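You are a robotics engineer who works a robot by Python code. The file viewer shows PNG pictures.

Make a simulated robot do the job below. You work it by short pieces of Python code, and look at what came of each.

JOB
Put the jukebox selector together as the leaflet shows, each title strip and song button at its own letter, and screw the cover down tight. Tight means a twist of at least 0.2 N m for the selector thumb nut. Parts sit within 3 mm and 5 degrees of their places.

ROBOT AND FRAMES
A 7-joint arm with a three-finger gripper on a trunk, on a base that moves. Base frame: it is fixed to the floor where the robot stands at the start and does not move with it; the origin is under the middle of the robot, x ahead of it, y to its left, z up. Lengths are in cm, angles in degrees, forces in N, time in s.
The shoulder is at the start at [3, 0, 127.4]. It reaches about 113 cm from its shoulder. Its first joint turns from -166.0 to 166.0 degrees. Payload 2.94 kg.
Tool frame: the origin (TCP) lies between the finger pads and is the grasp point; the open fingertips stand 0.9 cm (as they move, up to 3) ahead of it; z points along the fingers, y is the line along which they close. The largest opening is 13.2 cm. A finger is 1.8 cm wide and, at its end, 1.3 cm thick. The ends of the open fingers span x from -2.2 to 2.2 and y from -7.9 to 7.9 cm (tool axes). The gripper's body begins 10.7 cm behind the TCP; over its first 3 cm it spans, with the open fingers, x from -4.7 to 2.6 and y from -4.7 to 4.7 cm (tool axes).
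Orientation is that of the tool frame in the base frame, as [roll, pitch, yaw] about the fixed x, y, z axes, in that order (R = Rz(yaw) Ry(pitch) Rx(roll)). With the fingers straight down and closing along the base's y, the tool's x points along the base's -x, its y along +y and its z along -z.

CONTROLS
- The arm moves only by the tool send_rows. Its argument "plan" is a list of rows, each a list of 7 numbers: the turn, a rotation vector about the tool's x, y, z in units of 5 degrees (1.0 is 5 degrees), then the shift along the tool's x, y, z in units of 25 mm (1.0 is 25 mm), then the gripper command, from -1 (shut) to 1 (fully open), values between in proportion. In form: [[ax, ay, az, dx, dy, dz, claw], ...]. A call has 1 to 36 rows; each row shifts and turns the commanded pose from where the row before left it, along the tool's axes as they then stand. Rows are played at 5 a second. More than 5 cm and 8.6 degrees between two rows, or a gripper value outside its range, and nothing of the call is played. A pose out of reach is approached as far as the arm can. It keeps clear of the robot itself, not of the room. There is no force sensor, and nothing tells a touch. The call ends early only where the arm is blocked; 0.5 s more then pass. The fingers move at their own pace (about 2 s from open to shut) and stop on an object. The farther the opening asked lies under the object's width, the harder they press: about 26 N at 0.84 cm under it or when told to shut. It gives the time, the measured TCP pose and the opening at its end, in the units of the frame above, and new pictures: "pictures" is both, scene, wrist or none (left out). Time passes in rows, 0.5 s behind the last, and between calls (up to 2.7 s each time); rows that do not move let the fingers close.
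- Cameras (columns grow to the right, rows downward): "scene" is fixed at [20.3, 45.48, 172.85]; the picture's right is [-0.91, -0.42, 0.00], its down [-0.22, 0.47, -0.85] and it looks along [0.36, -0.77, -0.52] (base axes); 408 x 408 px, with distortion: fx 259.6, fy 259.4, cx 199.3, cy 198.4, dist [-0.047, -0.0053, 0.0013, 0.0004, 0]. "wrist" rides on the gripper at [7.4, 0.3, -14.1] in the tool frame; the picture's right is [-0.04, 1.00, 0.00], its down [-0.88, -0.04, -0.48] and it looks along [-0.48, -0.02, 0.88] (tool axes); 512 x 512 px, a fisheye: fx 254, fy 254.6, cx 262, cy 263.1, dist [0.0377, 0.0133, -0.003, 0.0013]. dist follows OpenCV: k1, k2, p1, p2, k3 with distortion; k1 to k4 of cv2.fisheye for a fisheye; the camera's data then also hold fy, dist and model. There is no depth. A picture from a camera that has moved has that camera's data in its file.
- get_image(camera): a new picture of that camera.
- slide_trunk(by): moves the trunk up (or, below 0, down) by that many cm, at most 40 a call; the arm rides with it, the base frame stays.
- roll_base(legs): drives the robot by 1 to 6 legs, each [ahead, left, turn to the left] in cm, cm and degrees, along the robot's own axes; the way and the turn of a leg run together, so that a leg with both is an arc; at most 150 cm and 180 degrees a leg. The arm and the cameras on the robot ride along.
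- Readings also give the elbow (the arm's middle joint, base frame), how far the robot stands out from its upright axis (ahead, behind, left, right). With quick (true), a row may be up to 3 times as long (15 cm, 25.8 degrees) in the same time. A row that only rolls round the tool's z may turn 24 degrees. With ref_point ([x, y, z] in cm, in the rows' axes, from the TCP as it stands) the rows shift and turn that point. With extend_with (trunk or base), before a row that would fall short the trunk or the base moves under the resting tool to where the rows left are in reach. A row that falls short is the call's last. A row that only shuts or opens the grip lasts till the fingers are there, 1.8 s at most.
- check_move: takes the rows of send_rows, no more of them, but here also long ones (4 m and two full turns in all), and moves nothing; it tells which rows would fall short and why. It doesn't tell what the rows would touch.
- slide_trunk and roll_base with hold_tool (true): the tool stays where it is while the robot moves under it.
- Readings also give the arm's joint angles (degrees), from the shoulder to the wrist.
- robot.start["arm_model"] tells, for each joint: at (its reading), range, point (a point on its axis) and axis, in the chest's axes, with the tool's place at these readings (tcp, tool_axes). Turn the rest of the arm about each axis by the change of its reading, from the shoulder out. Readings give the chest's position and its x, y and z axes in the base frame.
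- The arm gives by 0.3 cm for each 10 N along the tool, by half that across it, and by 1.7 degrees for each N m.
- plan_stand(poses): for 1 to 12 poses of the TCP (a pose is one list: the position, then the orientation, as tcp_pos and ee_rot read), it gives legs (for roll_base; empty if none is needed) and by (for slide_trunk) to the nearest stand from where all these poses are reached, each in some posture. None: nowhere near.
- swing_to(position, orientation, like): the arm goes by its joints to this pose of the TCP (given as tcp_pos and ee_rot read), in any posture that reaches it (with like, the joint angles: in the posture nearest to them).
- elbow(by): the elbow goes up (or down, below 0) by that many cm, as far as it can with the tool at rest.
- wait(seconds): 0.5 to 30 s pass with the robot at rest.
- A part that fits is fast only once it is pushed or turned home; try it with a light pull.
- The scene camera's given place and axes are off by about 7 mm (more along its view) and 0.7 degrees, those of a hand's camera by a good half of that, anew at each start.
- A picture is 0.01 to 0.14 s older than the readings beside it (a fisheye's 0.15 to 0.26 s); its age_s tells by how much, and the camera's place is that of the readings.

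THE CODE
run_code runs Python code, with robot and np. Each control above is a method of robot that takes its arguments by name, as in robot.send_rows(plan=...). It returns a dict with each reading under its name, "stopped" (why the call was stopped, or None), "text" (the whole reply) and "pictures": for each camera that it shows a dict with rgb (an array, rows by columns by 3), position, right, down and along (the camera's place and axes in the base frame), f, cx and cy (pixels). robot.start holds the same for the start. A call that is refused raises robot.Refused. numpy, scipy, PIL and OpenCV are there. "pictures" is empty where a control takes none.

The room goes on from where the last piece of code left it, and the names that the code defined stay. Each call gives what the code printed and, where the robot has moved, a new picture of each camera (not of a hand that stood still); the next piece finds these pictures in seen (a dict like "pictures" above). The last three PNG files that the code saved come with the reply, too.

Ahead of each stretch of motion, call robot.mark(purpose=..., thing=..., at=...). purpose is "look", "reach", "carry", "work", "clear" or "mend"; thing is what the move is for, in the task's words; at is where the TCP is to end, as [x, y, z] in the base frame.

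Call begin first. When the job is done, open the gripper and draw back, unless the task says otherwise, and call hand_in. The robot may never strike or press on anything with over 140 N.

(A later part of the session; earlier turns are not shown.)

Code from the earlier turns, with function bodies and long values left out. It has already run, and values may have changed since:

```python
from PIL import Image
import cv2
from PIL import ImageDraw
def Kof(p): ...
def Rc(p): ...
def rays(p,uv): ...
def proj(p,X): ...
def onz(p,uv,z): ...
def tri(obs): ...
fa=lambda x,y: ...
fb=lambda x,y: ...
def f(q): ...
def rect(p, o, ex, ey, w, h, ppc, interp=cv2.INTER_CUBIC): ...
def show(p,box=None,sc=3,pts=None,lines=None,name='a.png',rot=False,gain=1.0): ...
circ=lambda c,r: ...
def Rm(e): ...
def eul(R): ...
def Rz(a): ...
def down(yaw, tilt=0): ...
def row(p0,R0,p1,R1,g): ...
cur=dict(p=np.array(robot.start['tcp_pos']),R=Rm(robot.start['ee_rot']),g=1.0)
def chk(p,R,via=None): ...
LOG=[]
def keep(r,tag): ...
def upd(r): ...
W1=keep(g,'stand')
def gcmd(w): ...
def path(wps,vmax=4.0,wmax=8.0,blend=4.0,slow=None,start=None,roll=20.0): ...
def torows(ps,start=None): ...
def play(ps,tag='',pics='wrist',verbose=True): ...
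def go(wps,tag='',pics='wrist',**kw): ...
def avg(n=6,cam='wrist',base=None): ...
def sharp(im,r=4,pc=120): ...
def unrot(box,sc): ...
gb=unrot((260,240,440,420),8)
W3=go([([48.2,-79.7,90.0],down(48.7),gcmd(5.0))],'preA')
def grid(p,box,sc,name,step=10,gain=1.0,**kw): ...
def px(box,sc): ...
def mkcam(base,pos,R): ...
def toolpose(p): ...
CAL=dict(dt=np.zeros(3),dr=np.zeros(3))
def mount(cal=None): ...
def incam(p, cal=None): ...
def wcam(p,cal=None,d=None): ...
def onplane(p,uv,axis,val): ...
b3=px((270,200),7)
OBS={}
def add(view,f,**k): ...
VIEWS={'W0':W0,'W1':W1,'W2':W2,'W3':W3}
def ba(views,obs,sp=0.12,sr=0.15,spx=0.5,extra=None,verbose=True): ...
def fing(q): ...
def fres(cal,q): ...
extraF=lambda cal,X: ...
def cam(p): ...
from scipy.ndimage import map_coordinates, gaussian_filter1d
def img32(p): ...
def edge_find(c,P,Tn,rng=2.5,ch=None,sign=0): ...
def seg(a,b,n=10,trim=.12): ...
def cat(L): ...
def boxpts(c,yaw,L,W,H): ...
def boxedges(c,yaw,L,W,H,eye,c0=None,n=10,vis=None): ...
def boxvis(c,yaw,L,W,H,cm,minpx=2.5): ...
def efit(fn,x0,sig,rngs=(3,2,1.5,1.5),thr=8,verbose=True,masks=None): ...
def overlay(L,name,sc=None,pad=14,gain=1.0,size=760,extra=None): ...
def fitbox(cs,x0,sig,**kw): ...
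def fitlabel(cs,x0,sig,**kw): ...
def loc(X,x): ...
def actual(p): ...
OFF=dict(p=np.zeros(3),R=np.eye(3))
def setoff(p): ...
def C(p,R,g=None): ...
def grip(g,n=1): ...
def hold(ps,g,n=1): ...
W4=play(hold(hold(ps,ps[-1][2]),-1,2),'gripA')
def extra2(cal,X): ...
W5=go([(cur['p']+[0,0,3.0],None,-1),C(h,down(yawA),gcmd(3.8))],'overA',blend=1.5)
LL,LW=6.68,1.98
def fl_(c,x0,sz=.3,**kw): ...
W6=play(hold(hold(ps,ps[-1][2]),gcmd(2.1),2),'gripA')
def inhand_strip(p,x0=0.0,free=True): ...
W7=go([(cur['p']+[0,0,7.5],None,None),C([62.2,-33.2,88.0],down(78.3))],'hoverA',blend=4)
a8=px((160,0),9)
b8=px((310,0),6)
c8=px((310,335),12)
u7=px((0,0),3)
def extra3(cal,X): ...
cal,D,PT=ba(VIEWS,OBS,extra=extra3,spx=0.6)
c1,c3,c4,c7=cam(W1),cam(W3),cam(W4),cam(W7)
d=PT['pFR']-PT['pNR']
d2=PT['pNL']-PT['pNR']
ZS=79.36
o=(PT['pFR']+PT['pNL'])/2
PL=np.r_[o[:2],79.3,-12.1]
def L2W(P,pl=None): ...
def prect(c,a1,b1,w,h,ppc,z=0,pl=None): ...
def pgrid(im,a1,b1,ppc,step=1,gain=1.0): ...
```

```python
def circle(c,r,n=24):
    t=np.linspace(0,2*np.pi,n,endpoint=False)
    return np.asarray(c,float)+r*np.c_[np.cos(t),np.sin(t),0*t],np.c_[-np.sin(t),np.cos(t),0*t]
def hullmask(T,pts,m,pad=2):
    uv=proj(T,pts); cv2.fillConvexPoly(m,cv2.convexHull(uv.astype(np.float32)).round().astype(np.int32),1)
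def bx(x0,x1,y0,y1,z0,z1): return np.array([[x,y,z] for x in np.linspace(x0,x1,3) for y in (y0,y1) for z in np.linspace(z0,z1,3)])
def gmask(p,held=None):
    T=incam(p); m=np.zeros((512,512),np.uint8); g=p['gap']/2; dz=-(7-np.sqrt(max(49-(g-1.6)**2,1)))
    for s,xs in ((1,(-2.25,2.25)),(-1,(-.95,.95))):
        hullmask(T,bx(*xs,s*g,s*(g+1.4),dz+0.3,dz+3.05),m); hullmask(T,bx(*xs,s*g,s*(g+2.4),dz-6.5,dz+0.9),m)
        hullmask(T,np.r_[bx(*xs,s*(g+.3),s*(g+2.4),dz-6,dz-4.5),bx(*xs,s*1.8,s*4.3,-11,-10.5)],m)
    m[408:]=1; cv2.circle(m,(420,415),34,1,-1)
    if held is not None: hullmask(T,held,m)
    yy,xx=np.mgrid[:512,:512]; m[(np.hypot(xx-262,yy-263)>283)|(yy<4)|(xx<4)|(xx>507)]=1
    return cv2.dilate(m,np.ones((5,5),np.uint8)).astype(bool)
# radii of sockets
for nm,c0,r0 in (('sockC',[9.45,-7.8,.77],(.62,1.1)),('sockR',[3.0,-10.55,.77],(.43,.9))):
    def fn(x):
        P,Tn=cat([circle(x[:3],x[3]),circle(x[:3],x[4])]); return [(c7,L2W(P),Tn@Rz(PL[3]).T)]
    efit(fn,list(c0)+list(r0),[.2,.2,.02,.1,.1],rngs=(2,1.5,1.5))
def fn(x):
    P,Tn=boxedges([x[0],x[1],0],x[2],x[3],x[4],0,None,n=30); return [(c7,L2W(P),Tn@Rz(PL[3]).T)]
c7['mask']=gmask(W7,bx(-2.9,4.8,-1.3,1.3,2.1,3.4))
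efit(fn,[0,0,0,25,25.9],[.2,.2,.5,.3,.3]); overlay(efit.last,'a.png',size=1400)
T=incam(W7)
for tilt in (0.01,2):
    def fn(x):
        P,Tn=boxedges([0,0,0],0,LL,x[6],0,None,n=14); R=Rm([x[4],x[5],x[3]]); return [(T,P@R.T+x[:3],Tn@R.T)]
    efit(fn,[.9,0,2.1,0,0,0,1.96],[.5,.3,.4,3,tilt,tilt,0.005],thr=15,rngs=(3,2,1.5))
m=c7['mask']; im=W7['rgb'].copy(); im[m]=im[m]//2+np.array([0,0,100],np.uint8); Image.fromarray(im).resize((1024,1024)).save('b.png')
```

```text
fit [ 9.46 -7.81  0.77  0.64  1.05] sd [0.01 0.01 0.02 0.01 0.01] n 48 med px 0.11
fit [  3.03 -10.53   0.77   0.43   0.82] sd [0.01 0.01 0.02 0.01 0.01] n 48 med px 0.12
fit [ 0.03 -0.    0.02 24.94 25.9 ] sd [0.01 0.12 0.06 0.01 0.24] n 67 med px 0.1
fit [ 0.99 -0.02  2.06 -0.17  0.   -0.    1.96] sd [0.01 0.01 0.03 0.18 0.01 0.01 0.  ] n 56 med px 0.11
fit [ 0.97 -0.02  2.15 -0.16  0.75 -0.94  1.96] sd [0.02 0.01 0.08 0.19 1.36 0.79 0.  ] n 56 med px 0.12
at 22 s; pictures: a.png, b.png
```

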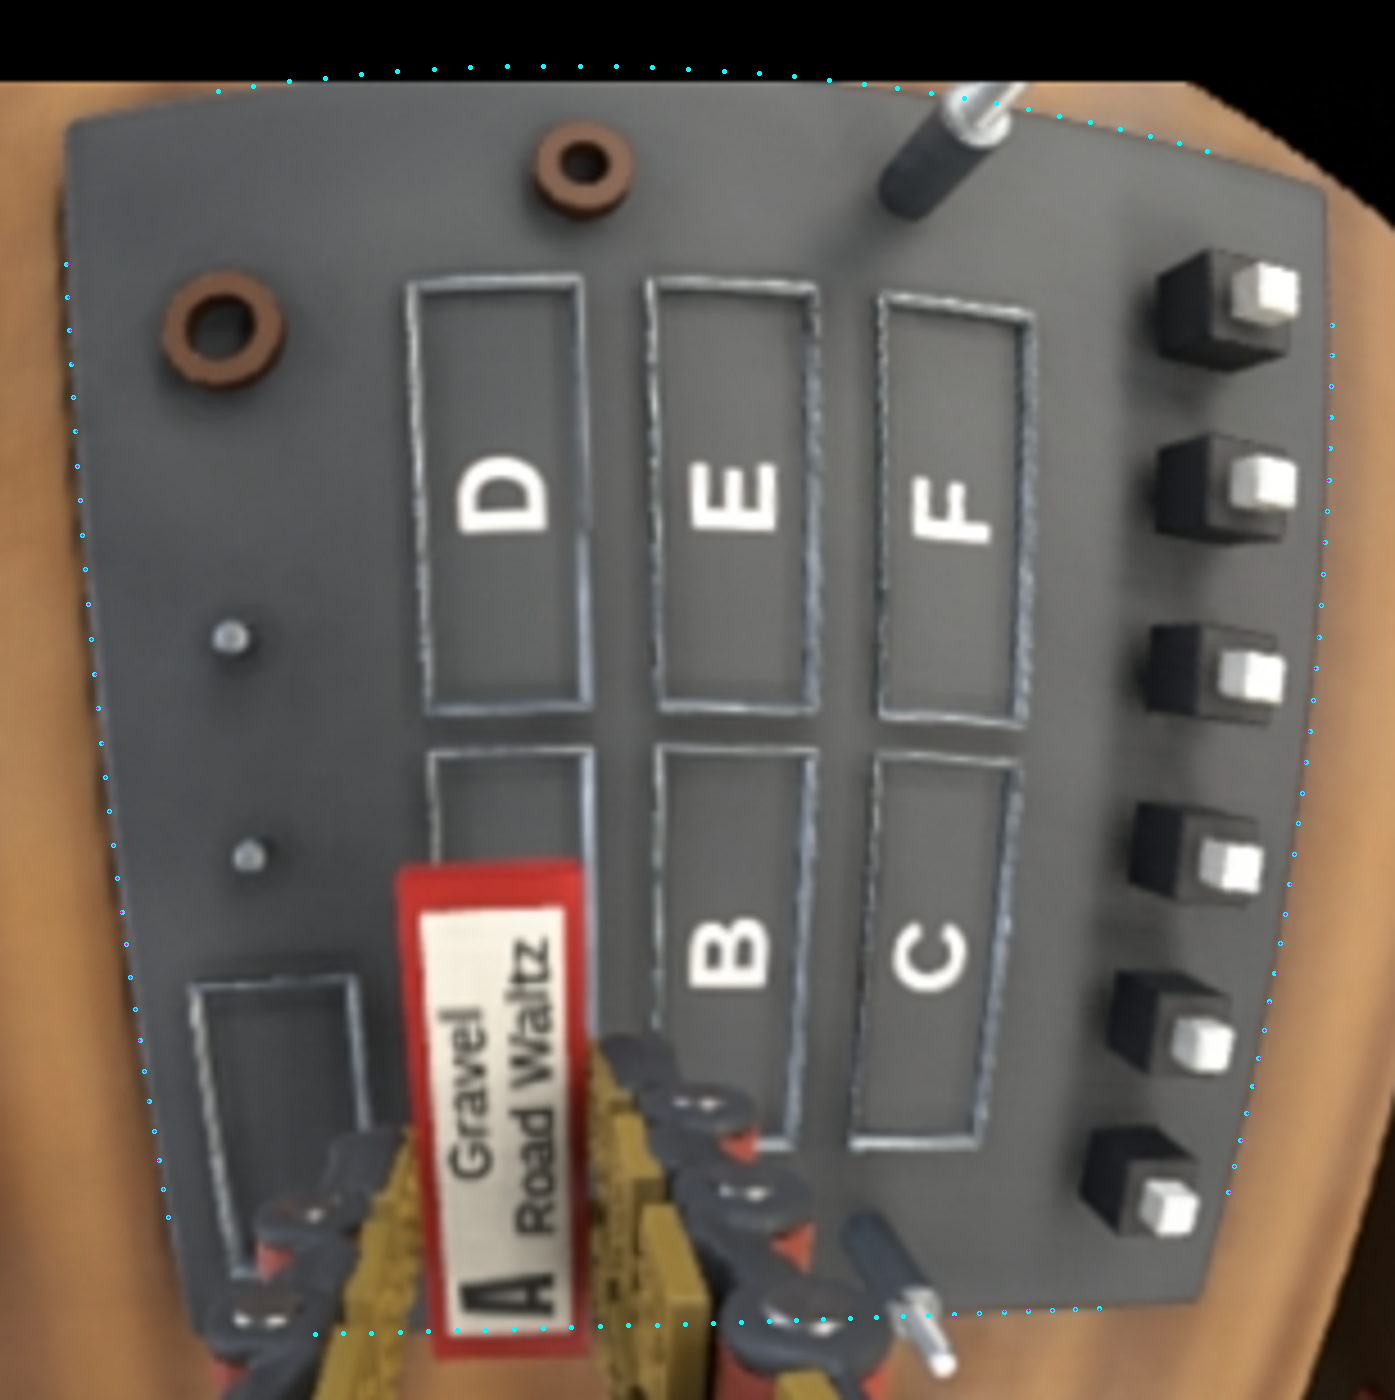

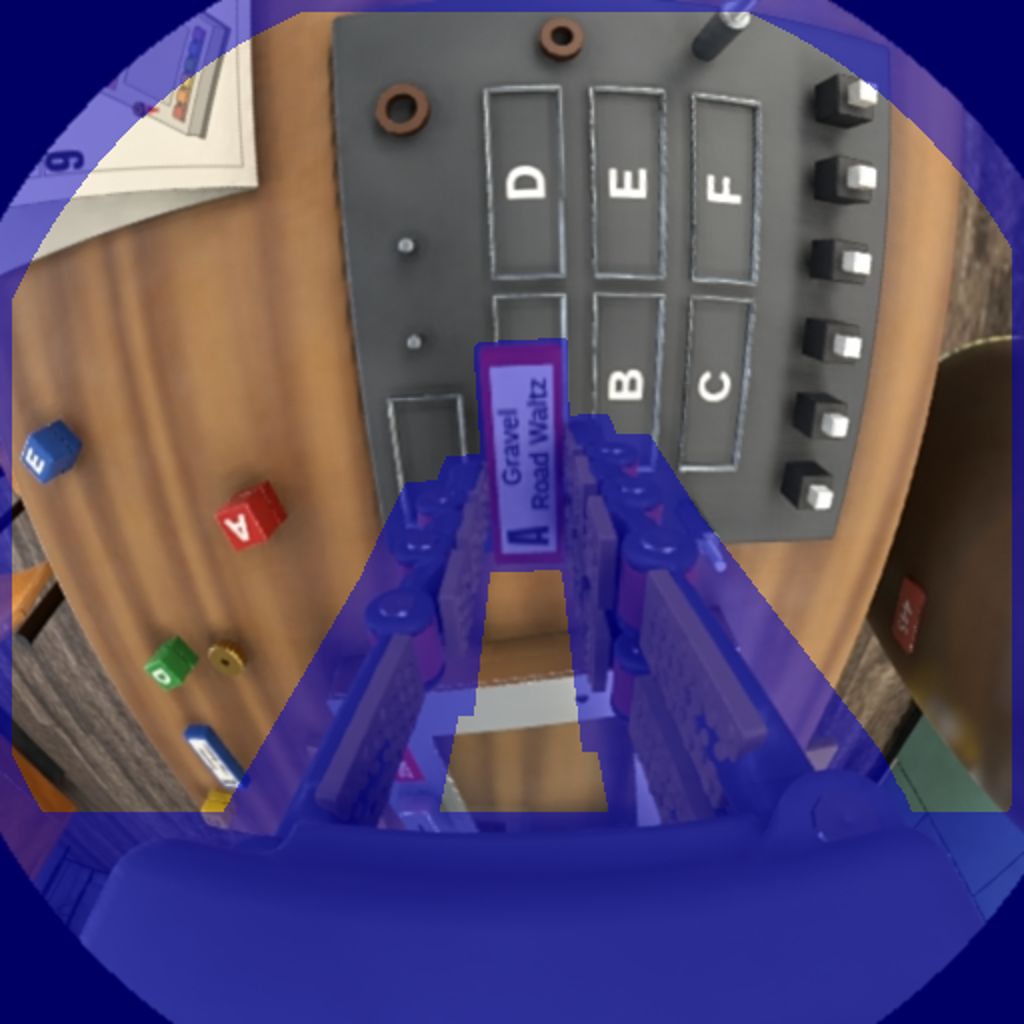

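```python
LW=1.96
LM={}
LM['outline']=boxedges([0.03,0,0],0,24.94,25.9,0,None,n=24)
LM['sockC']=cat([circle([9.46,-7.81,.77],.64,12),circle([9.46,-7.81,.77],1.05,16)])
LM['sockR']=cat([circle([3.03,-10.53,.77],.43,10),circle([3.03,-10.53,.77],.82,14)])
SLOT={k:np.array([4.65-4.2*(i%3),4.4 if i<3 else -4.4]) for i,k in enumerate('ABCDEF')}
def contour_lm(c,a,b,h,size=1.15,ppc=60,step=14):
    c2=dict(c); c2['rgb']=img32(c); im=prect(c2,a+size,b+size,2*size,2*size,ppc,h).mean(2)
    t=(np.percentile(im,97)+np.percentile(im,20))/2
    cs,_=cv2.findContours((im>t).astype(np.uint8),cv2.RETR_LIST,cv2.CHAIN_APPROX_NONE); P=[];Tn=[]
    for k in cs:
        k=k[:,0].astype(float)
        if len(k)<60: continue
        k=gaussian_filter1d(k,2,axis=0,mode='wrap'); q=np.c_[a+size-(k[:,1]+.5)/ppc,b+size-(k[:,0]+.5)/ppc,np.full(len(k),h)]
        tt=np.roll(q,-5,0)-np.roll(q,5,0); ln=np.linalg.norm(tt,axis=1); ok=np.where(ln>9/ppc)[0][::step]
        P.append(q[ok]); Tn.append(tt[ok]/ln[ok,None])
    P=np.concatenate(P);Tn=np.concatenate(Tn)
    q,n,_=edge_find(c,L2W(P),Tn@Rz(PL[3]).T,1.0)
    return loc(onz(c,q,PL[2]+h),PL),Tn
for k in 'BCDEF': LM['l'+k]=contour_lm(c7,*SLOT[k],0.02); print(k,len(LM['l'+k][0]),(LM['l'+k][0].max(0)+LM['l'+k][0].min(0))/2)
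def reg(p,held=None,name=None,skip=(),sig=(.25,.25,.15,.12,.12,.3),rngs=(4,2.5,1.5,1.2)):
    P,Tn=cat([v for k,v in LM.items() if k not in skip]); P=L2W(P); Tn=Tn@Rz(PL[3]).T; m=gmask(p,held)
    def fn(d):
        c=wcam(p,None,d); c['mask']=m; return [(c,P,Tn)]
    p['d']=efit(fn,np.zeros(6),sig,rngs=rngs,thr=6)
    if name:
        c,P_,q=efit.last[0]; im=show(c,None,3,name=None,gain=1.3); dr=ImageDraw.Draw(im)
        for x,y in (proj(c,P_)+.5)*3: dr.ellipse([x-1.5,y-1.5,x+1.5,y+1.5],fill='cyan')
        im.save(name)
    tp,TR=actual(p); print('tcp in plate',loc(tp,PL),'yaw',(eul(TR@down(0).T)[2]-PL[3]).round(2),'tilt',eul(TR@down(0).T)[:2])
    setoff(p); return cam(p)
def strip_in_hand(p,x0=0,z0=2.06,tilt=0.3):
    T=incam(p)
    def fn(x):
        P,Tn=boxedges([0,0,0],0,LL,LW,0,None,n=14); R=Rm([x[4],x[5],x[3]]); return [(T,P@R.T+x[:3],Tn@R.T)]
    return efit(fn,[x0,0,z0,0,0,0],[.5,.3,.3,3,tilt,tilt],thr=15,rngs=(5,3,2,1.5))
def place_pose(ab,h,yaw_rel,ih,pl=None):
    """part's reference point (ih[:3] in the tool, turned ih[3] about tool z) to plate (a,b,h); tool nominally at yaw_rel to the plate"""
    pl=PL if pl is None else pl
    R=down(pl[3]+yaw_rel+ih[3]); return L2W([ab[0],ab[1],h],pl)-R@ih[:3],R
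sbox=lambda ih:bx(ih[0]-3.85,ih[0]+3.85,-1.35,1.35,ih[2],ih[2]+1.2)
ih=strip_in_hand(W7,.95); reg(W7,sbox(ih))
tp,TR=place_pose(SLOT['A'],1.2,90,ih); print(tp,OFF['p'])
W8=go([C(tp+[0,0,3],TR),C(tp+[0,0,0.9],TR)],'lowA',slow=(1.0,0.8)); avg(4,base=W8)
ih=strip_in_hand(W8,.95); c8_=reg(W8,sbox(ih),'a.png'); tp8,TR8=actual(W8); print('strip in plate',loc(tp8+TR8@ih[:3],PL))
```

```text
B 35 [0.42 4.43 0.02]
C 27 [-3.81  4.47  0.02]
D 32 [ 4.66 -4.42  0.02]
E 35 [ 0.43 -4.4   0.02]
F 27 [-3.79 -4.43  0.02]
fit [ 0.99 -0.02  2.08 -0.17  0.03 -0.13] sd [0.01 0.01 0.04 0.18 0.3  0.28] n 56 med px 0.11
fit [-0.02  0.05 -0.01 -0.08  0.03  0.02] sd [0.01 0.01 0.01 0.07 0.06 0.03] n 261 med px 0.02
tcp in plate [4.96 6.59 8.88] yaw 90.39 tilt [0.07 0.11]
[ 61.49 -34.06  82.58] [ 0.04 -0.35 -0.28]
lowA rows 4 t 23.4 tcp [ 61.48 -34.49  83.5 ] err [-0.05 -0.08  0.3 ] rot err [ 0.3   0.18 -0.03] gap 2.52 J [28.6, 12.9, 41.4, 98.6, 0.1, 27.2, -106.7]
fit [ 0.99 -0.02  2.08 -0.16  0.04 -0.13] sd [0.01 0.01 0.04 0.18 0.3  0.28] n 56 med px 0.14
fit [-0.06 -0.01  0.12  0.05  0.22  0.05] sd [0.01 0.01 0.01 0.05 0.05 0.03] n 222 med px 0.13
tcp in plate [4.77 5.17 4.17] yaw 89.93 tilt [ 0.48 -0.12]
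strip in plate [4.76 4.19 2.09]
at 23 s; pictures: scene, wrist, a.png
```

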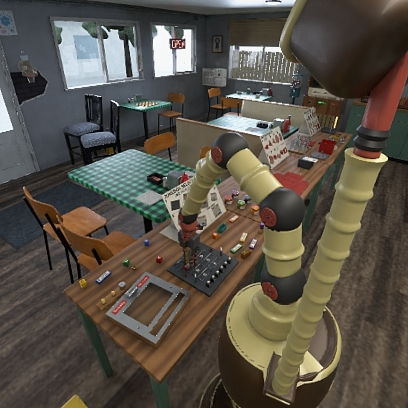

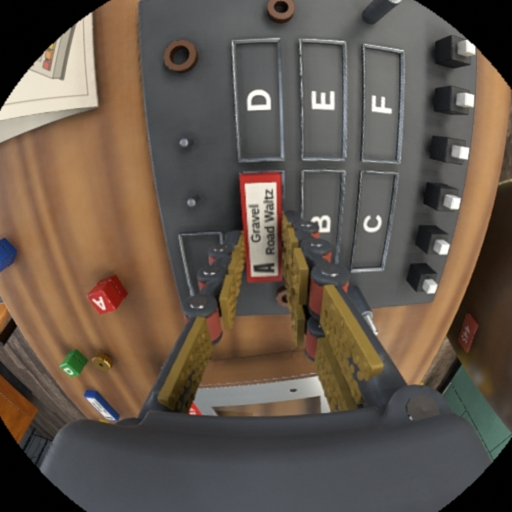

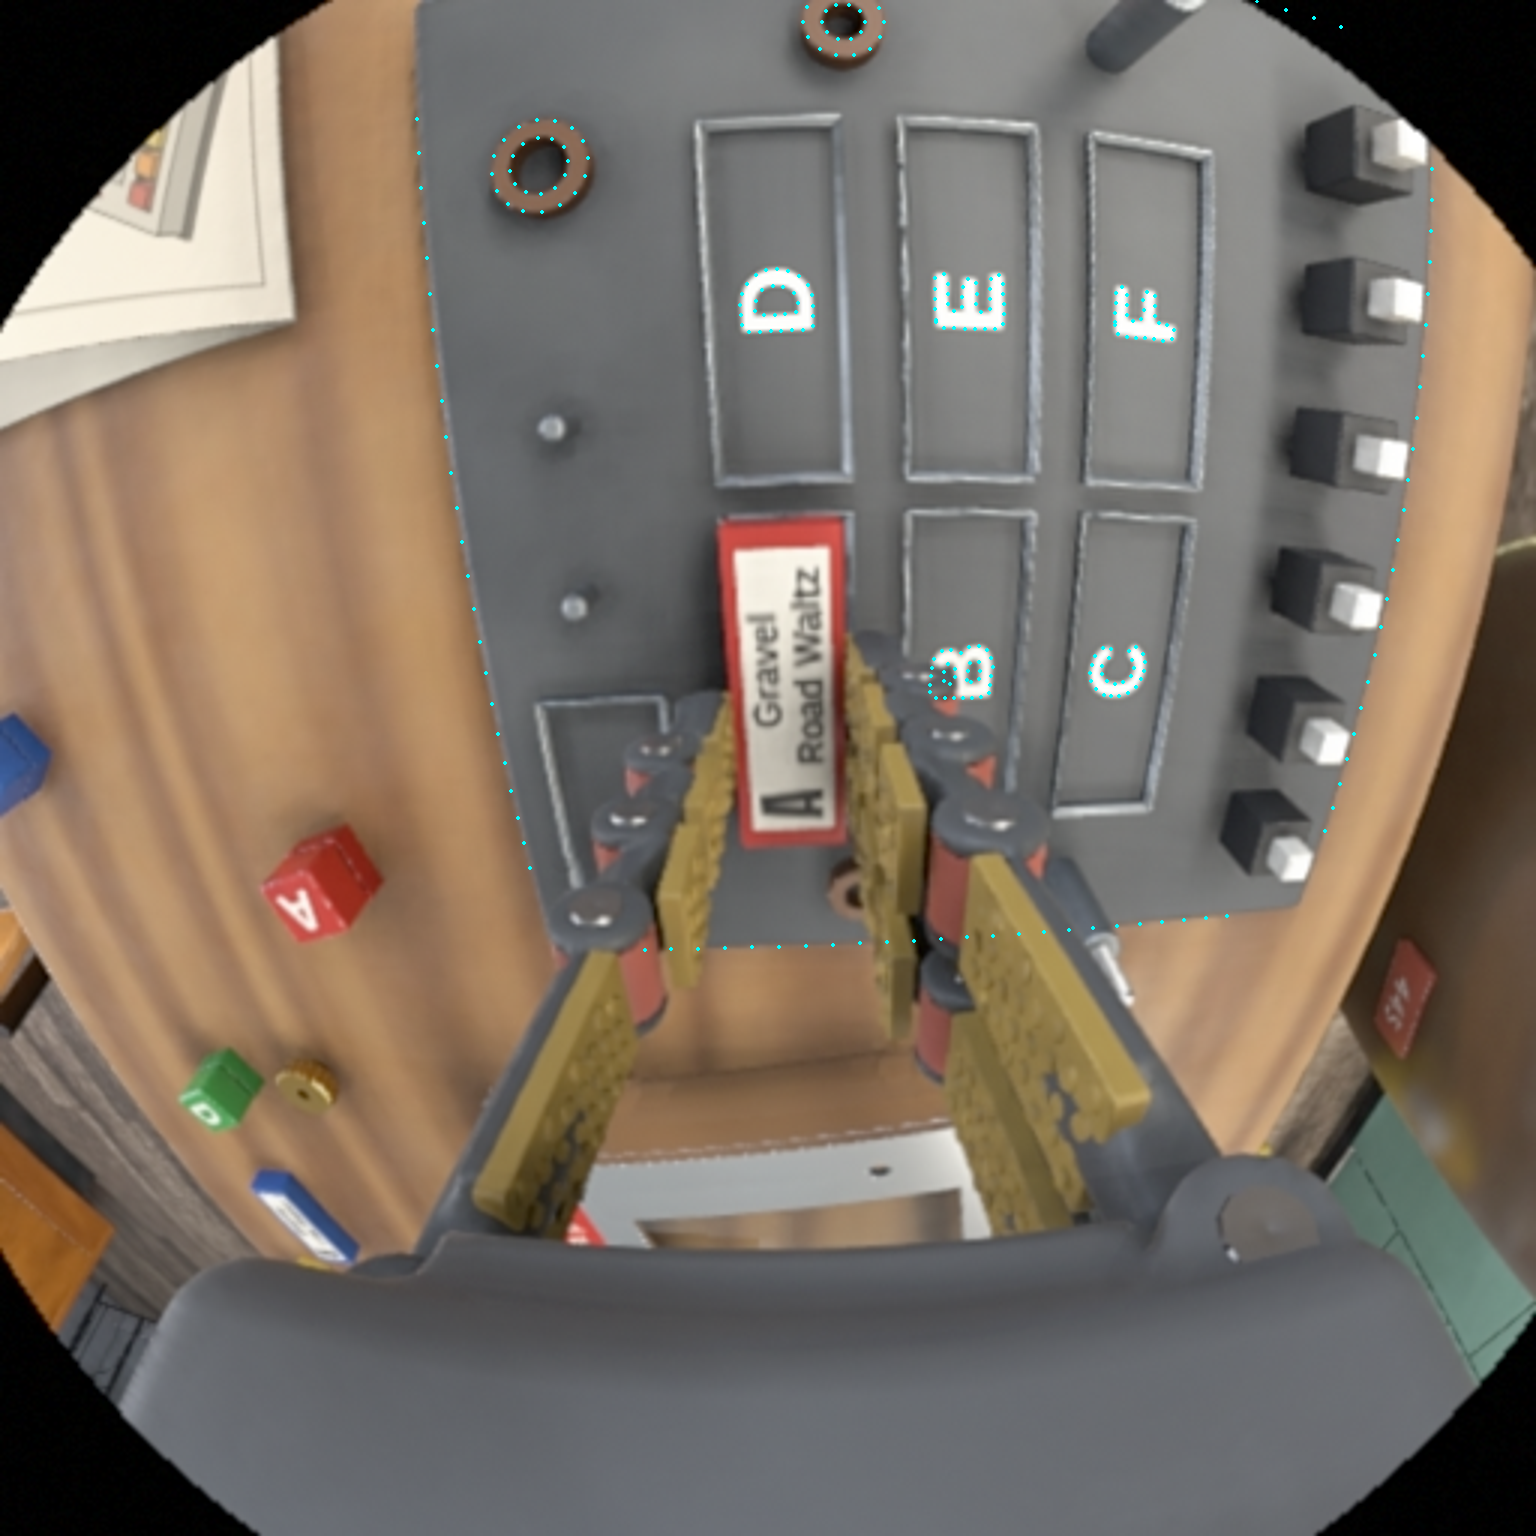

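```python
tp,TR=place_pose(SLOT['A'],1.2,90,ih)
robot.mark(purpose='work',thing='title strip A',at=tp.tolist())
ps=path([C(tp+[0,0,.65],TR),C(tp+[0,0,-.25],TR)],vmax=0.45,blend=0.1)
W9=play(hold(ps,cur['g']),'seatA'); avg(4,base=W9)
OFFs=dict(OFF)
ih9=strip_in_hand(W9,.95,tilt=1.5); c9=reg(W9,sbox(ih9),'a.png'); tp9,TR9=actual(W9); print('strip in plate',loc(tp9+TR9@ih9[:3],PL),'offset change',OFF['p']-OFFs['p'])
grid(W9,(200,150,330,300),9,'a.png',gain=1.3)
```

```text
seatA rows 4 t 24.3 tcp [ 61.37 -34.09  82.75] err [-0.08  0.08  0.69] rot err [0.21 0.18 0.15] gap 2.52 J [28.4, 13.3, 41.9, 98.6, 0.3, 25.9, -106.6]
fit [ 0.97 -0.02  2.13 -0.19  0.41 -0.69] sd [0.02 0.01 0.07 0.18 1.17 0.69] n 56 med px 0.11
fit [-0.14  0.03 -0.22 -0.05  0.25 -0.05] sd [0.01 0.01 0.01 0.05 0.05 0.03] n 213 med px 0.17
tcp in plate [4.67 5.45 3.41] yaw 89.93 tilt [-0.14  0.  ]
strip in plate [4.69 4.48 1.28] offset change [-0.04 -0.05 -0.38]
at 24 s; pictures: scene, wrist, a.png
```

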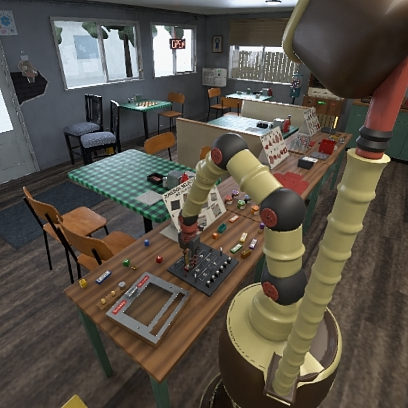

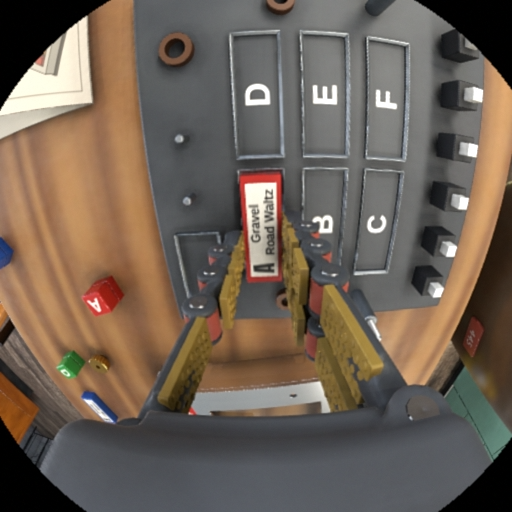

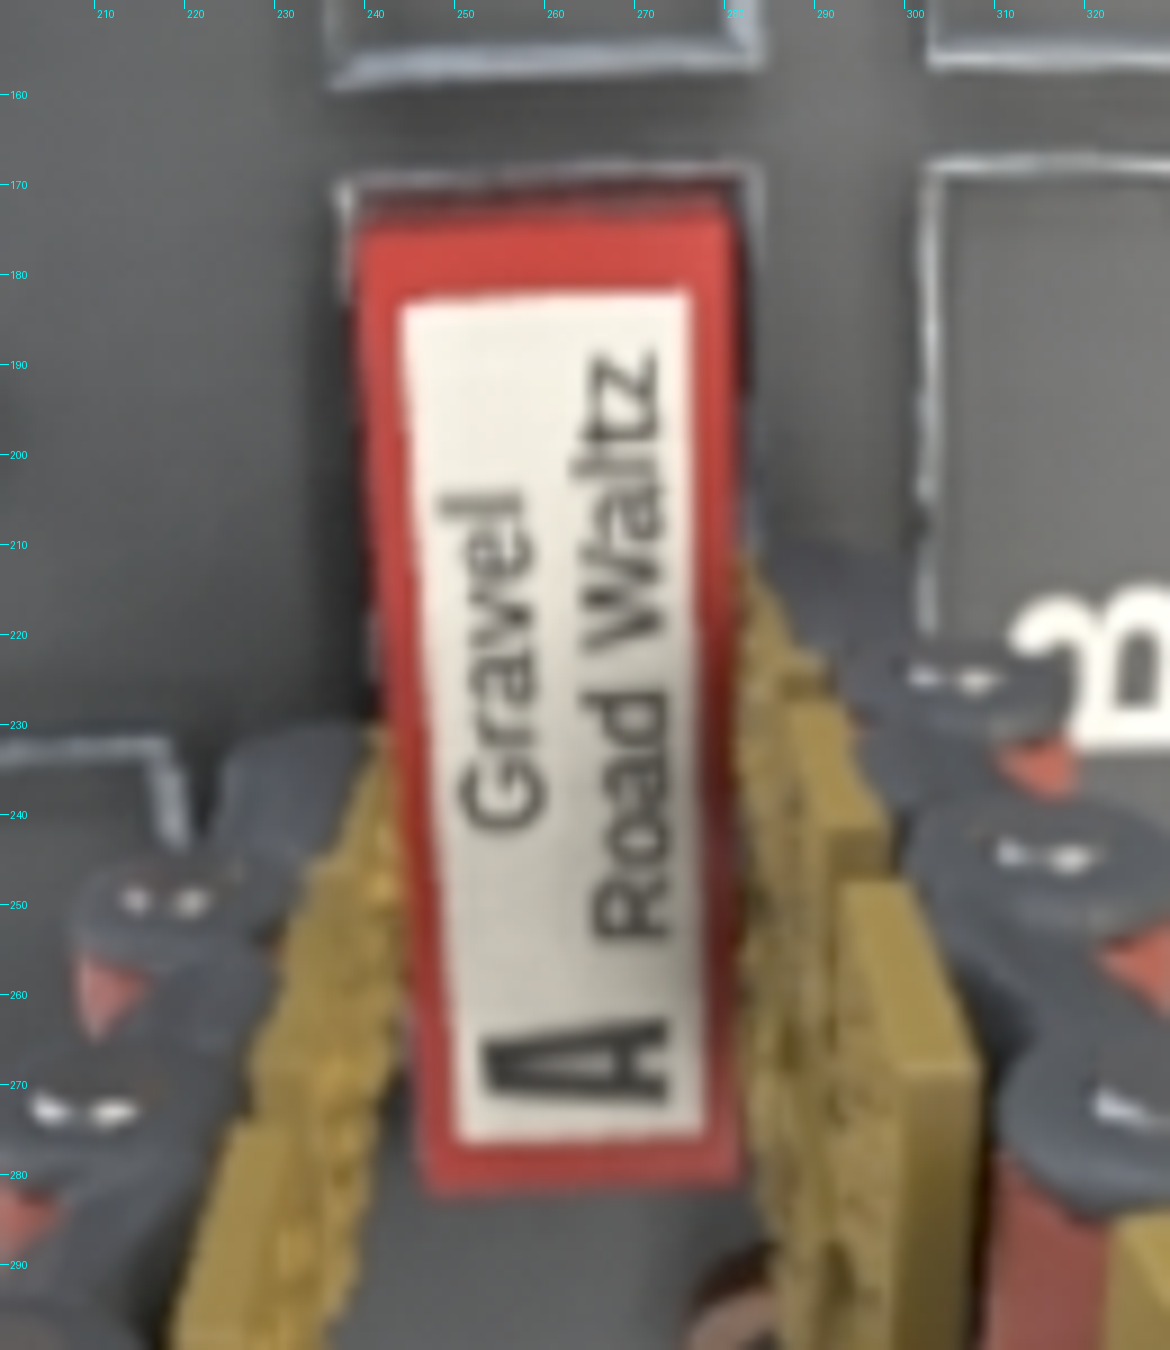

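```python
robot.mark(purpose='clear',thing='title strip A',at=(tp+[0,0,.2]).tolist())
W10=play([(cur['p']+[0,0,.4],cur['R'],cur['g']),(cur['p']+[0,0,.4],cur['R'],gcmd(3.2))],'relA'); avg(4,base=W10)
c10=reg(W10,sbox(ih))
def strip_on_plate(c,k,tilt=1.0,h0=1.22):
    def fn(x):
        P,Tn=boxedges([0,0,0],90,LL,LW,0,None,n=14); R=Rm([x[4],x[5],x[3]]); return [(c,L2W(P@R.T+x[:3]),Tn@R.T@Rz(PL[3]).T)]
    return efit(fn,[*SLOT[k],h0,0,0,0],[.3,.3,.3,2,tilt,tilt],thr=15,rngs=(3,2,1.5))
strip_on_plate(c9,'A',.2); xa=strip_on_plate(c10,'A',.2); strip_on_plate(c10,'A',1.5)
grid(W10,(200,150,330,300),9,'a.png',gain=1.3)
```

```text
relA rows 2 t 25.2 tcp [ 61.47 -34.12  82.71] err [0.02 0.05 0.25] rot err [-0.1   0.15 -0.05] gap 3.15 J [28.3, 13.1, 42.0, 98.8, -0.3, 25.5, -105.9]
fit [-0.02  0.09 -0.11  0.06  0.18  0.1 ] sd [0.01 0.01 0.01 0.05 0.05 0.03] n 209 med px 0.14
tcp in plate [4.67 5.45 3.29] yaw 89.92 tilt [-0.28  0.31]
fit [ 4.69  4.46  1.34  0.13  0.06 -0.01] sd [0.01 0.01 0.03 0.18 0.19 0.2 ] n 56 med px 0.1
fit [ 4.69  4.46  1.33  0.18  0.04 -0.03] sd [0.01 0.01 0.03 0.18 0.19 0.2 ] n 56 med px 0.1
fit [ 4.69  4.47  1.28  0.15  0.55 -0.98] sd [0.01 0.02 0.07 0.19 0.68 1.16] n 56 med px 0.1
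at 25 s; pictures: scene, wrist, a.png
```

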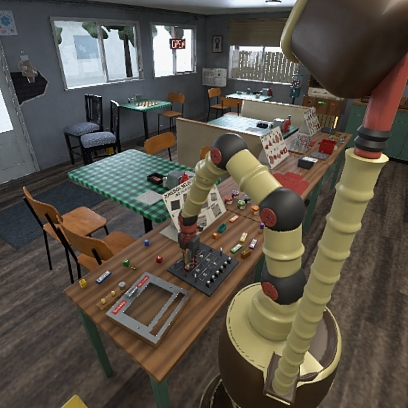

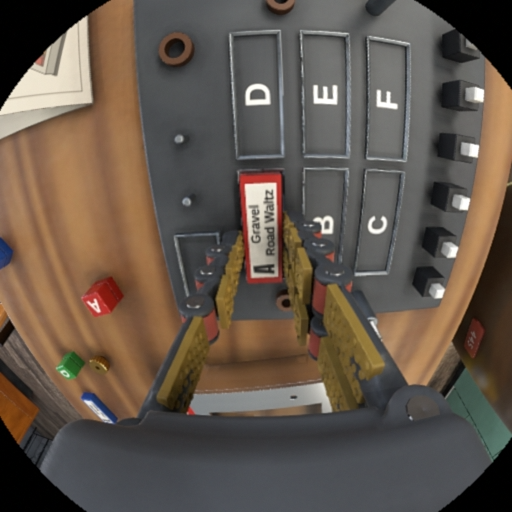

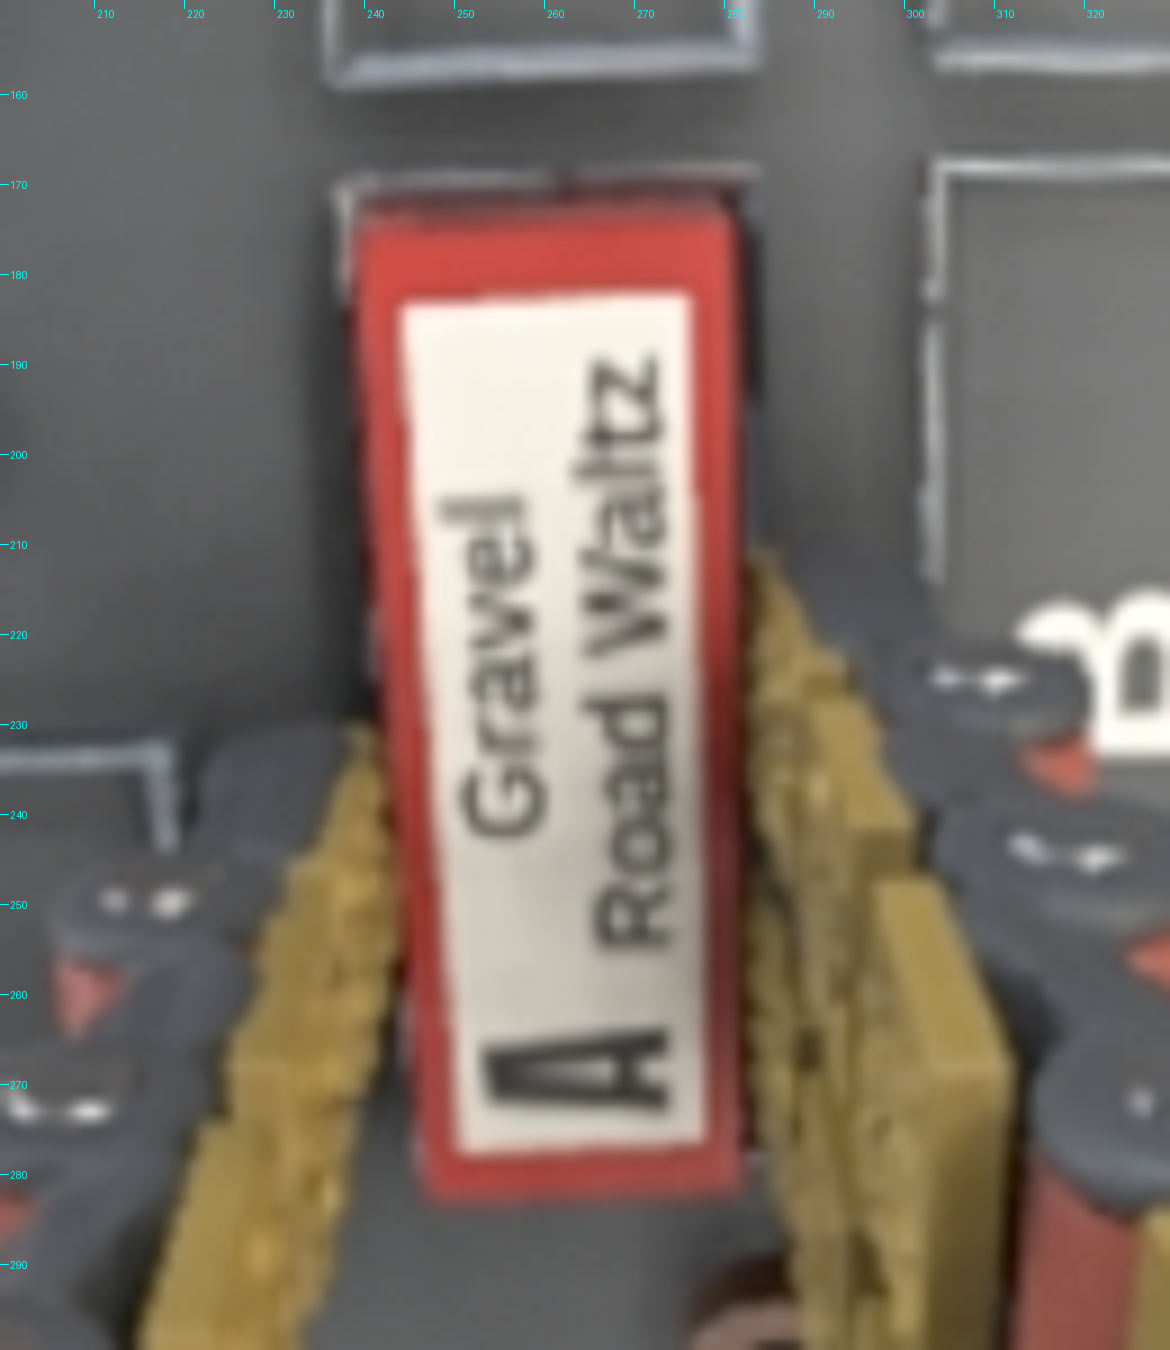

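```python
_path=path
def path(wps,**kw):
    # the opening asked for a leg holds from that leg's start
    s0=kw.get('start') or cur; G=[s0['g']]
    for w in wps: G.append(G[-1] if w[2] is None else w[2])
    ps=_path([(w[0],w[1],i+1.0) for i,w in enumerate(wps)],**{**kw,'start':dict(p=s0['p'],R=s0['R'],g=0.0)})
    out=[];prev=0.0
    for p,R,u in ps:
        out.append((p,R,G[min(int(np.floor(prev+1e-6))+1,len(wps))])); prev=u
    out[-1]=(out[-1][0],out[-1][1],G[-1])
    return out
STR={'B':np.array([54.49,-82.09,ZS,71.4]),'C':np.array([44.2,-67.32,ZS,90.4]),'D':np.array([45.1,-56.98,ZS,71.3]),'F':np.array([37.89,-64.41,ZS,87.8])}
def label_lm(x,z=None):
    P,Tn=boxedges([0,0,0],90,LL,LW,0,None,n=10); R=Rz(x[3]); return P@R.T+[x[0],x[1],x[2] if z is None else z],Tn@R.T
LM['sA']=label_lm(xa)
def nomoff(): OFF['p']=np.array([0,-0.15,-0.2]); OFF['R']=np.eye(3)
def to_strip(k,via=None,zc=89.5):
    s=STR[k]; nomoff(); robot.mark(purpose='reach',thing='title strip '+k,at=[float(s[0]),float(s[1]),81.42])
    up=cur['p'].copy(); up[2]=zc
    w=[(up,None,None)]+(via or [])+[C([s[0],s[1],zc-1],down(s[3]),gcmd(4.0)),C([s[0],s[1],84.0],down(s[3]))]
    p=go(w,'over'+k,blend=4); avg(4,base=p)
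    c=cam(p); c['mask']=gmask(p); x=fl_(c,s,rngs=(6,4,2.5,1.5)); overlay(efit.last,'a.png',pad=50,size=900); setoff(p); return p,x
W11,xs=to_strip('B')
```

```text
overB rows 17 t 29.1 tcp [ 54.42 -82.11  83.96] err [-0.07  0.13  0.16] rot err [0.22 0.03 0.1 ] gap 3.98 J [63.4, 55.8, 17.5, 47.6, 0.1, 58.9, -135.1]
fit [ 54.56 -82.14  79.16  71.82   6.68   1.95] sd [0.01 0.01 0.04 0.21 0.   0.01] n 56 med px 0.07
at 29 s; pictures: scene, wrist, a.png
```

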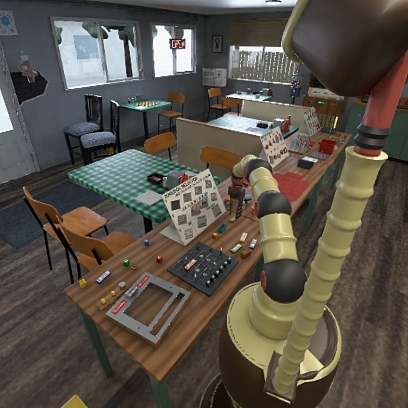

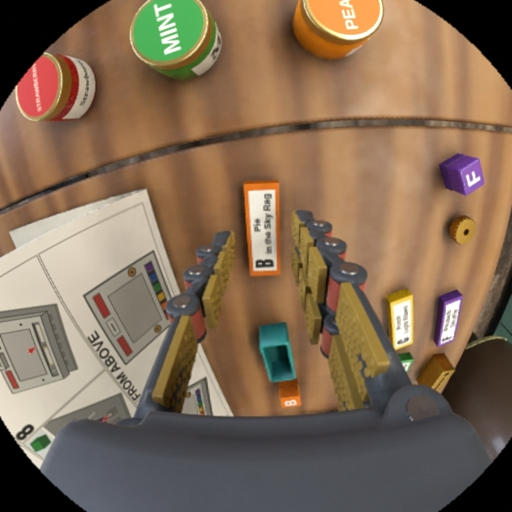

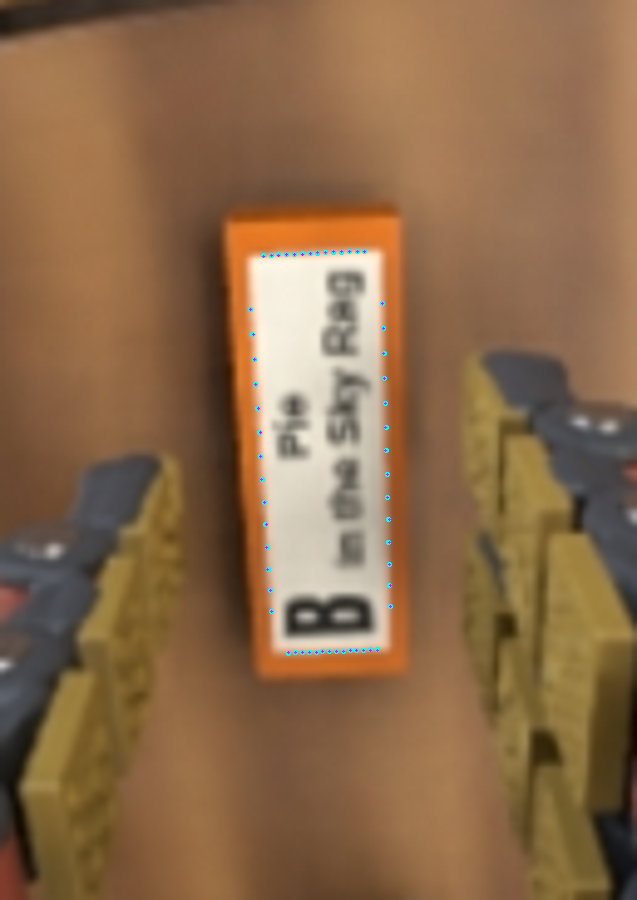

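```python
def grip_strip(k,x,along=0.0):
    h=x[:3]+Rz(x[3])@[along,0,0]; h[2]=x[2]+2.1
    robot.mark(purpose='reach',thing='title strip '+k,at=h.tolist())
    ps=path([C(h,down(x[3]))],slow=(1.0,0.8))
    p=play(hold(hold(ps,cur['g']),gcmd(2.1),2),'grip'+k); avg(3,base=p)
    ih=strip_in_hand(p,along,2.1); return p,ih
def carry_strip(k,ih,via=None,zc=89.5,pre=None):
    nomoff(); tp,TR=place_pose(SLOT[k],1.3,90,ih)
    robot.mark(purpose='carry',thing='title strip '+k,at=tp.tolist())
    up=cur['p'].copy(); up[2]=zc
    p=go([(up,None,None)]+(via or [])+[C([tp[0],tp[1],zc-.5],TR),C(tp+[0,0,1.4],TR)],'low'+k,blend=4,slow=(1.0,0.8)); avg(4,base=p)
    ih=strip_in_hand(p,ih[0],ih[2]); reg(p,sbox(ih),'a.png',skip=('l'+k,)); t,R=actual(p); print('strip in plate',loc(t+R@ih[:3],PL),'slot',SLOT[k]); return p,ih
p,ih=grip_strip('B',xs)
if 2.3<cur['gap']<2.7 and abs(ih[0])<.5: W12,ih=carry_strip('B',ih)
```

```text
gripB rows 6 t 31.6 tcp [ 54.63 -82.04  81.48] err [0.14 0.18 0.2 ] rot err [ 0.28 -0.03  0.22] gap 2.55 J [63.3, 57.7, 17.8, 46.8, 0.1, 57.5, -135.5]
fit [ 0.06 -0.01  2.1  -0.23  0.01 -0.16] sd [0.02 0.01 0.04 0.19 0.3  0.27] n 56 med px 0.1
lowB rows 18 t 35.7 tcp [ 56.93 -34.14  84.29] err [-0.25  0.1   0.39] rot err [-0.12 -0.08  0.23] gap 2.55 J [31.0, 7.5, 43.3, 104.4, 0.0, 24.7, -108.9]
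fit [-0.08 -0.02  2.77 -0.39  0.05  0.58] sd [0.02 0.01 0.05 0.26 0.3  0.29] n 56 med px 0.26
fit [ 0.06  0.02 -0.09 -0.06 -0.14  0.05] sd [0.01 0.01 0.01 0.06 0.06 0.03] n 226 med px 0.16
tcp in plate [0.4  4.52 4.93] yaw 89.84 tilt [-0.21 -0.02]
strip in plate [0.44 4.61 2.16] slot [0.45 4.4 ]
at 36 s; pictures: scene, wrist, a.png
```

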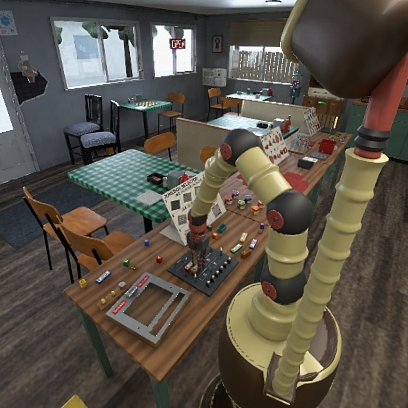

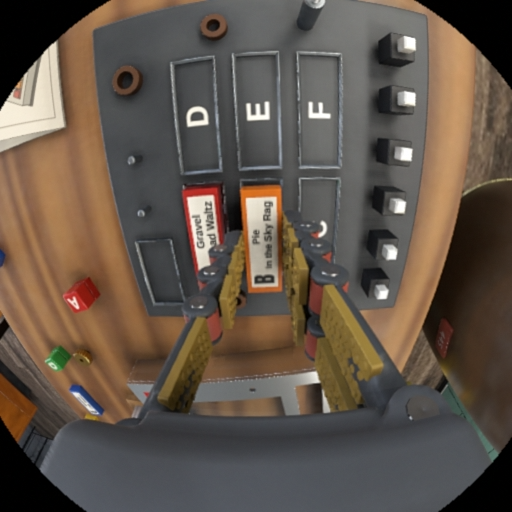

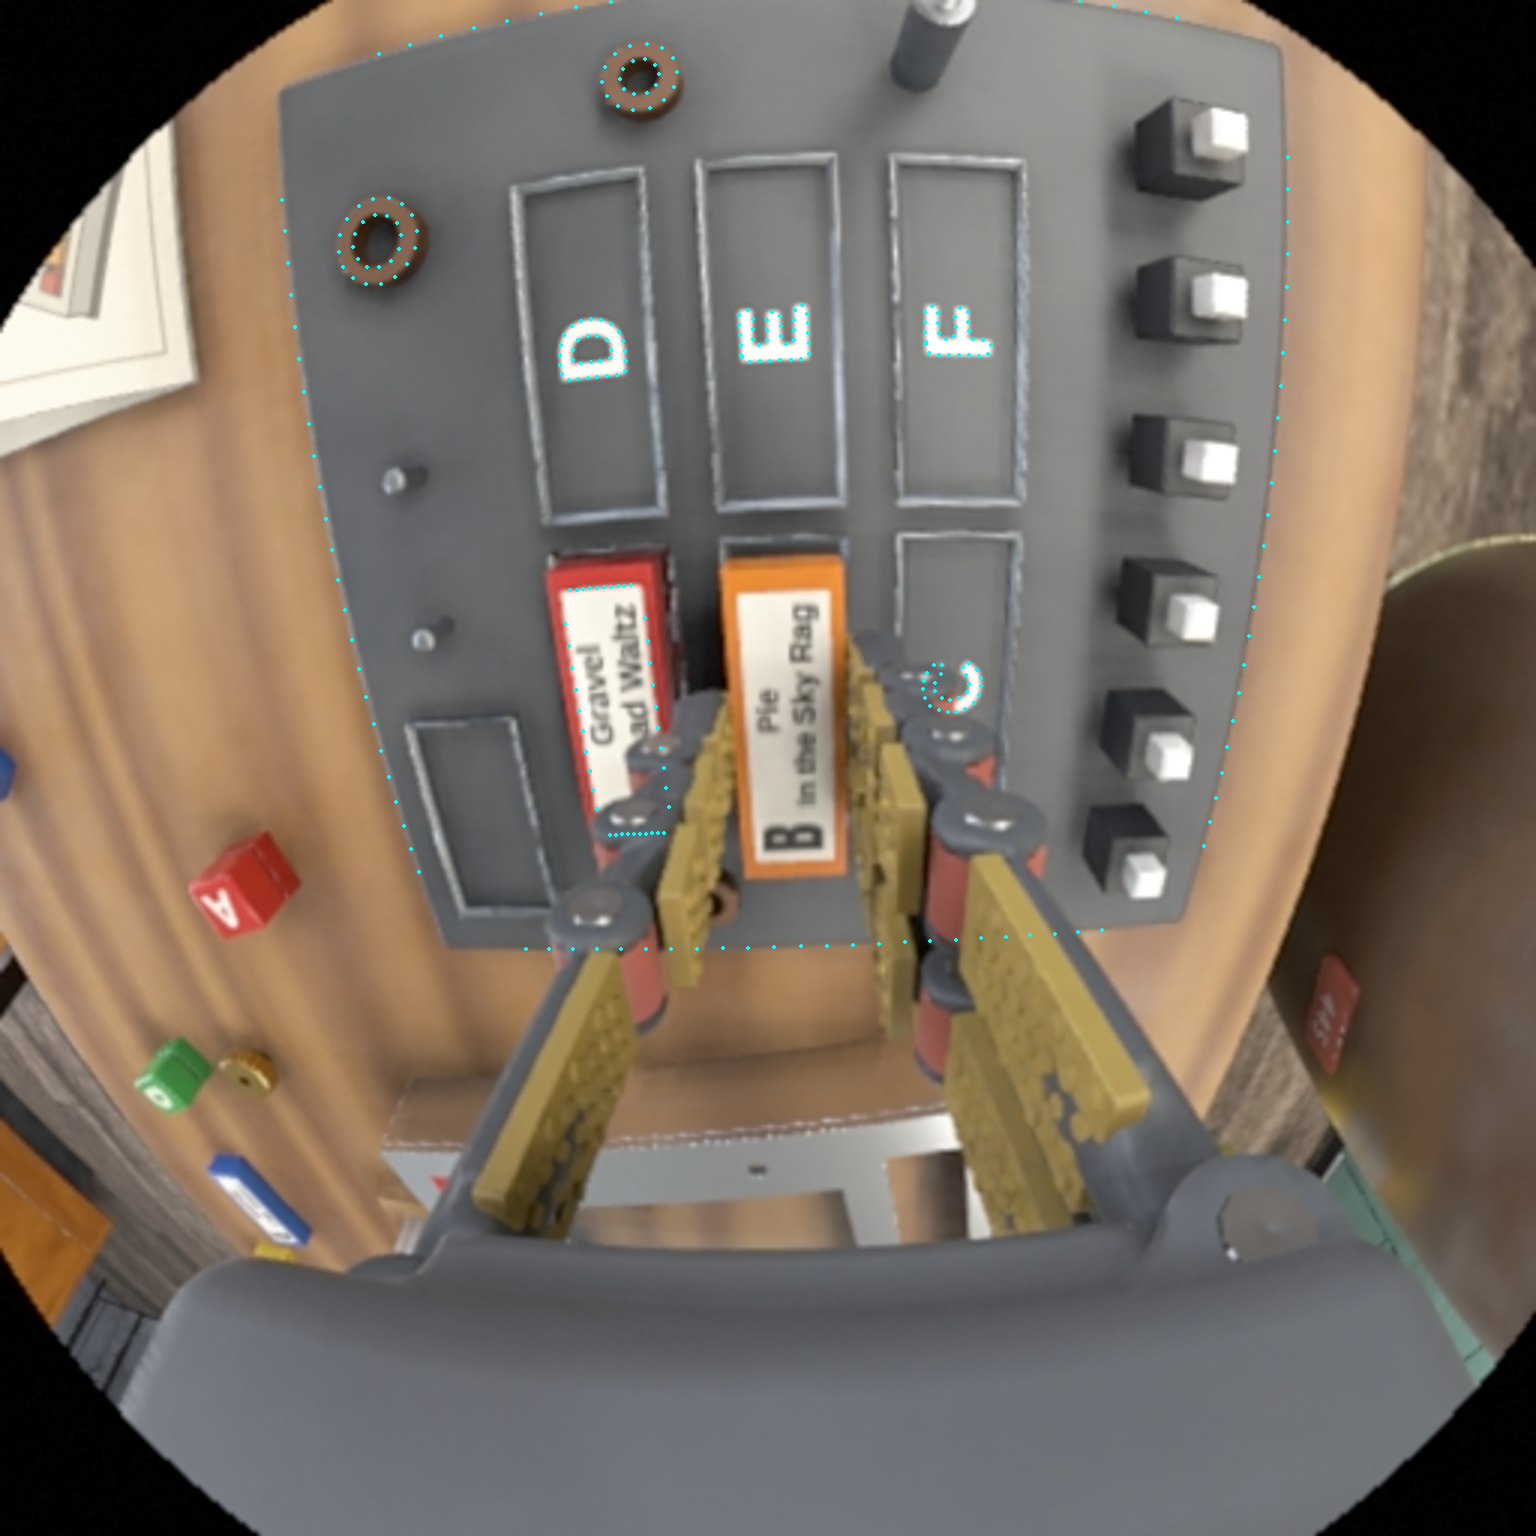

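```python
a=show(LOG[-2],(225,170,305,305),8,name=None); b=show(W12,(225,170,305,305),8,name=None)
o=Image.new('RGB',(1280,1080)); o.paste(a,(0,0)); o.paste(b,(640,0)); o.save('a.png')
def edge_find(c,P,Tn,rng=2.5,ch=None):
    uv=proj(c,P); t=proj(c,P+Tn*0.02)-uv; t/=np.linalg.norm(t,axis=1)[:,None]+1e-12; n=np.c_[-t[:,1],t[:,0]]
    ss=np.arange(-rng-1.5,rng+1.51,0.25); I=img32(c); prof=0
    for o in (-0.7,0,0.7):
        q=uv[:,None,:]+ss[None,:,None]*n[:,None,:]+o*t[:,None,:]
        prof=prof+np.stack([map_coordinates(I[...,k],[q[...,1],q[...,0]],order=1,mode='nearest') for k in range(3)],-1)/3
    if c.get('white'):   # closed white shape: whiteness must rise toward its middle
        g=gaussian_filter1d(prof.min(2),2.0,axis=1,order=1)*4*1.5
        m=np.maximum(g*np.sign(((uv.mean(0)-uv)*n).sum(1))[:,None],0)
    else: m=np.linalg.norm(gaussian_filter1d(prof,2.0,axis=1,order=1)*4,axis=2)
    w=m*np.exp(-0.5*(ss/(rng*1.0))**2); w[:,np.abs(ss)>rng]=0
    i=np.clip(w.argmax(1),1,len(ss)-2); r=np.arange(len(i))
    for _ in range(4):
        i=np.clip(i+np.sign(m[r,i+1]-m[r,i-1]).astype(int)*(np.maximum(m[r,i+1],m[r,i-1])>m[r,i]),1,len(ss)-2)
    a,b,cc=m[r,i-1],m[r,i],m[r,i+1]; off=np.clip(0.5*(a-cc)/(a-2*b+cc-1e-9),-1,1)
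    return uv+(ss[i]+off*.25)[:,None]*n,n,b
def strip_in_hand(p,x0=0,z0=2.06,tilt=0.3):
    T=incam(p); T['white']=True
    def fn(x):
        P,Tn=boxedges([0,0,0],0,LL,LW,0,None,n=14); R=Rm([x[4],x[5],x[3]]); return [(T,P@R.T+x[:3],Tn@R.T)]
    return efit(fn,[x0,0,z0,0,0,0],[.5,.3,.3,3,tilt,tilt],thr=15,rngs=(4,2.5,1.5,1.5))
def fl_(c,x0,sz=.3,**kw): return fitlabel([dict(c,white=True)],list(x0[:4])+[LL,LW],[.4,.4,sz,3,.005,.02],thr=15,rngs=kw.get('rngs',(4,3,2,1.5)))
strip_in_hand(LOG[-2],0.06,2.1); ih=strip_in_hand(W12,0.06,2.1); overlay(efit.last,'b.png')
```

```text
fit [ 0.07 -0.01  2.08 -0.22  0.01 -0.13] sd [0.02 0.01 0.04 0.19 0.3  0.27] n 56 med px 0.1
fit [ 0.07 -0.01  2.09 -0.19  0.   -0.11] sd [0.02 0.01 0.04 0.19 0.3  0.27] n 56 med px 0.1
at 36 s; pictures: a.png, b.png
```

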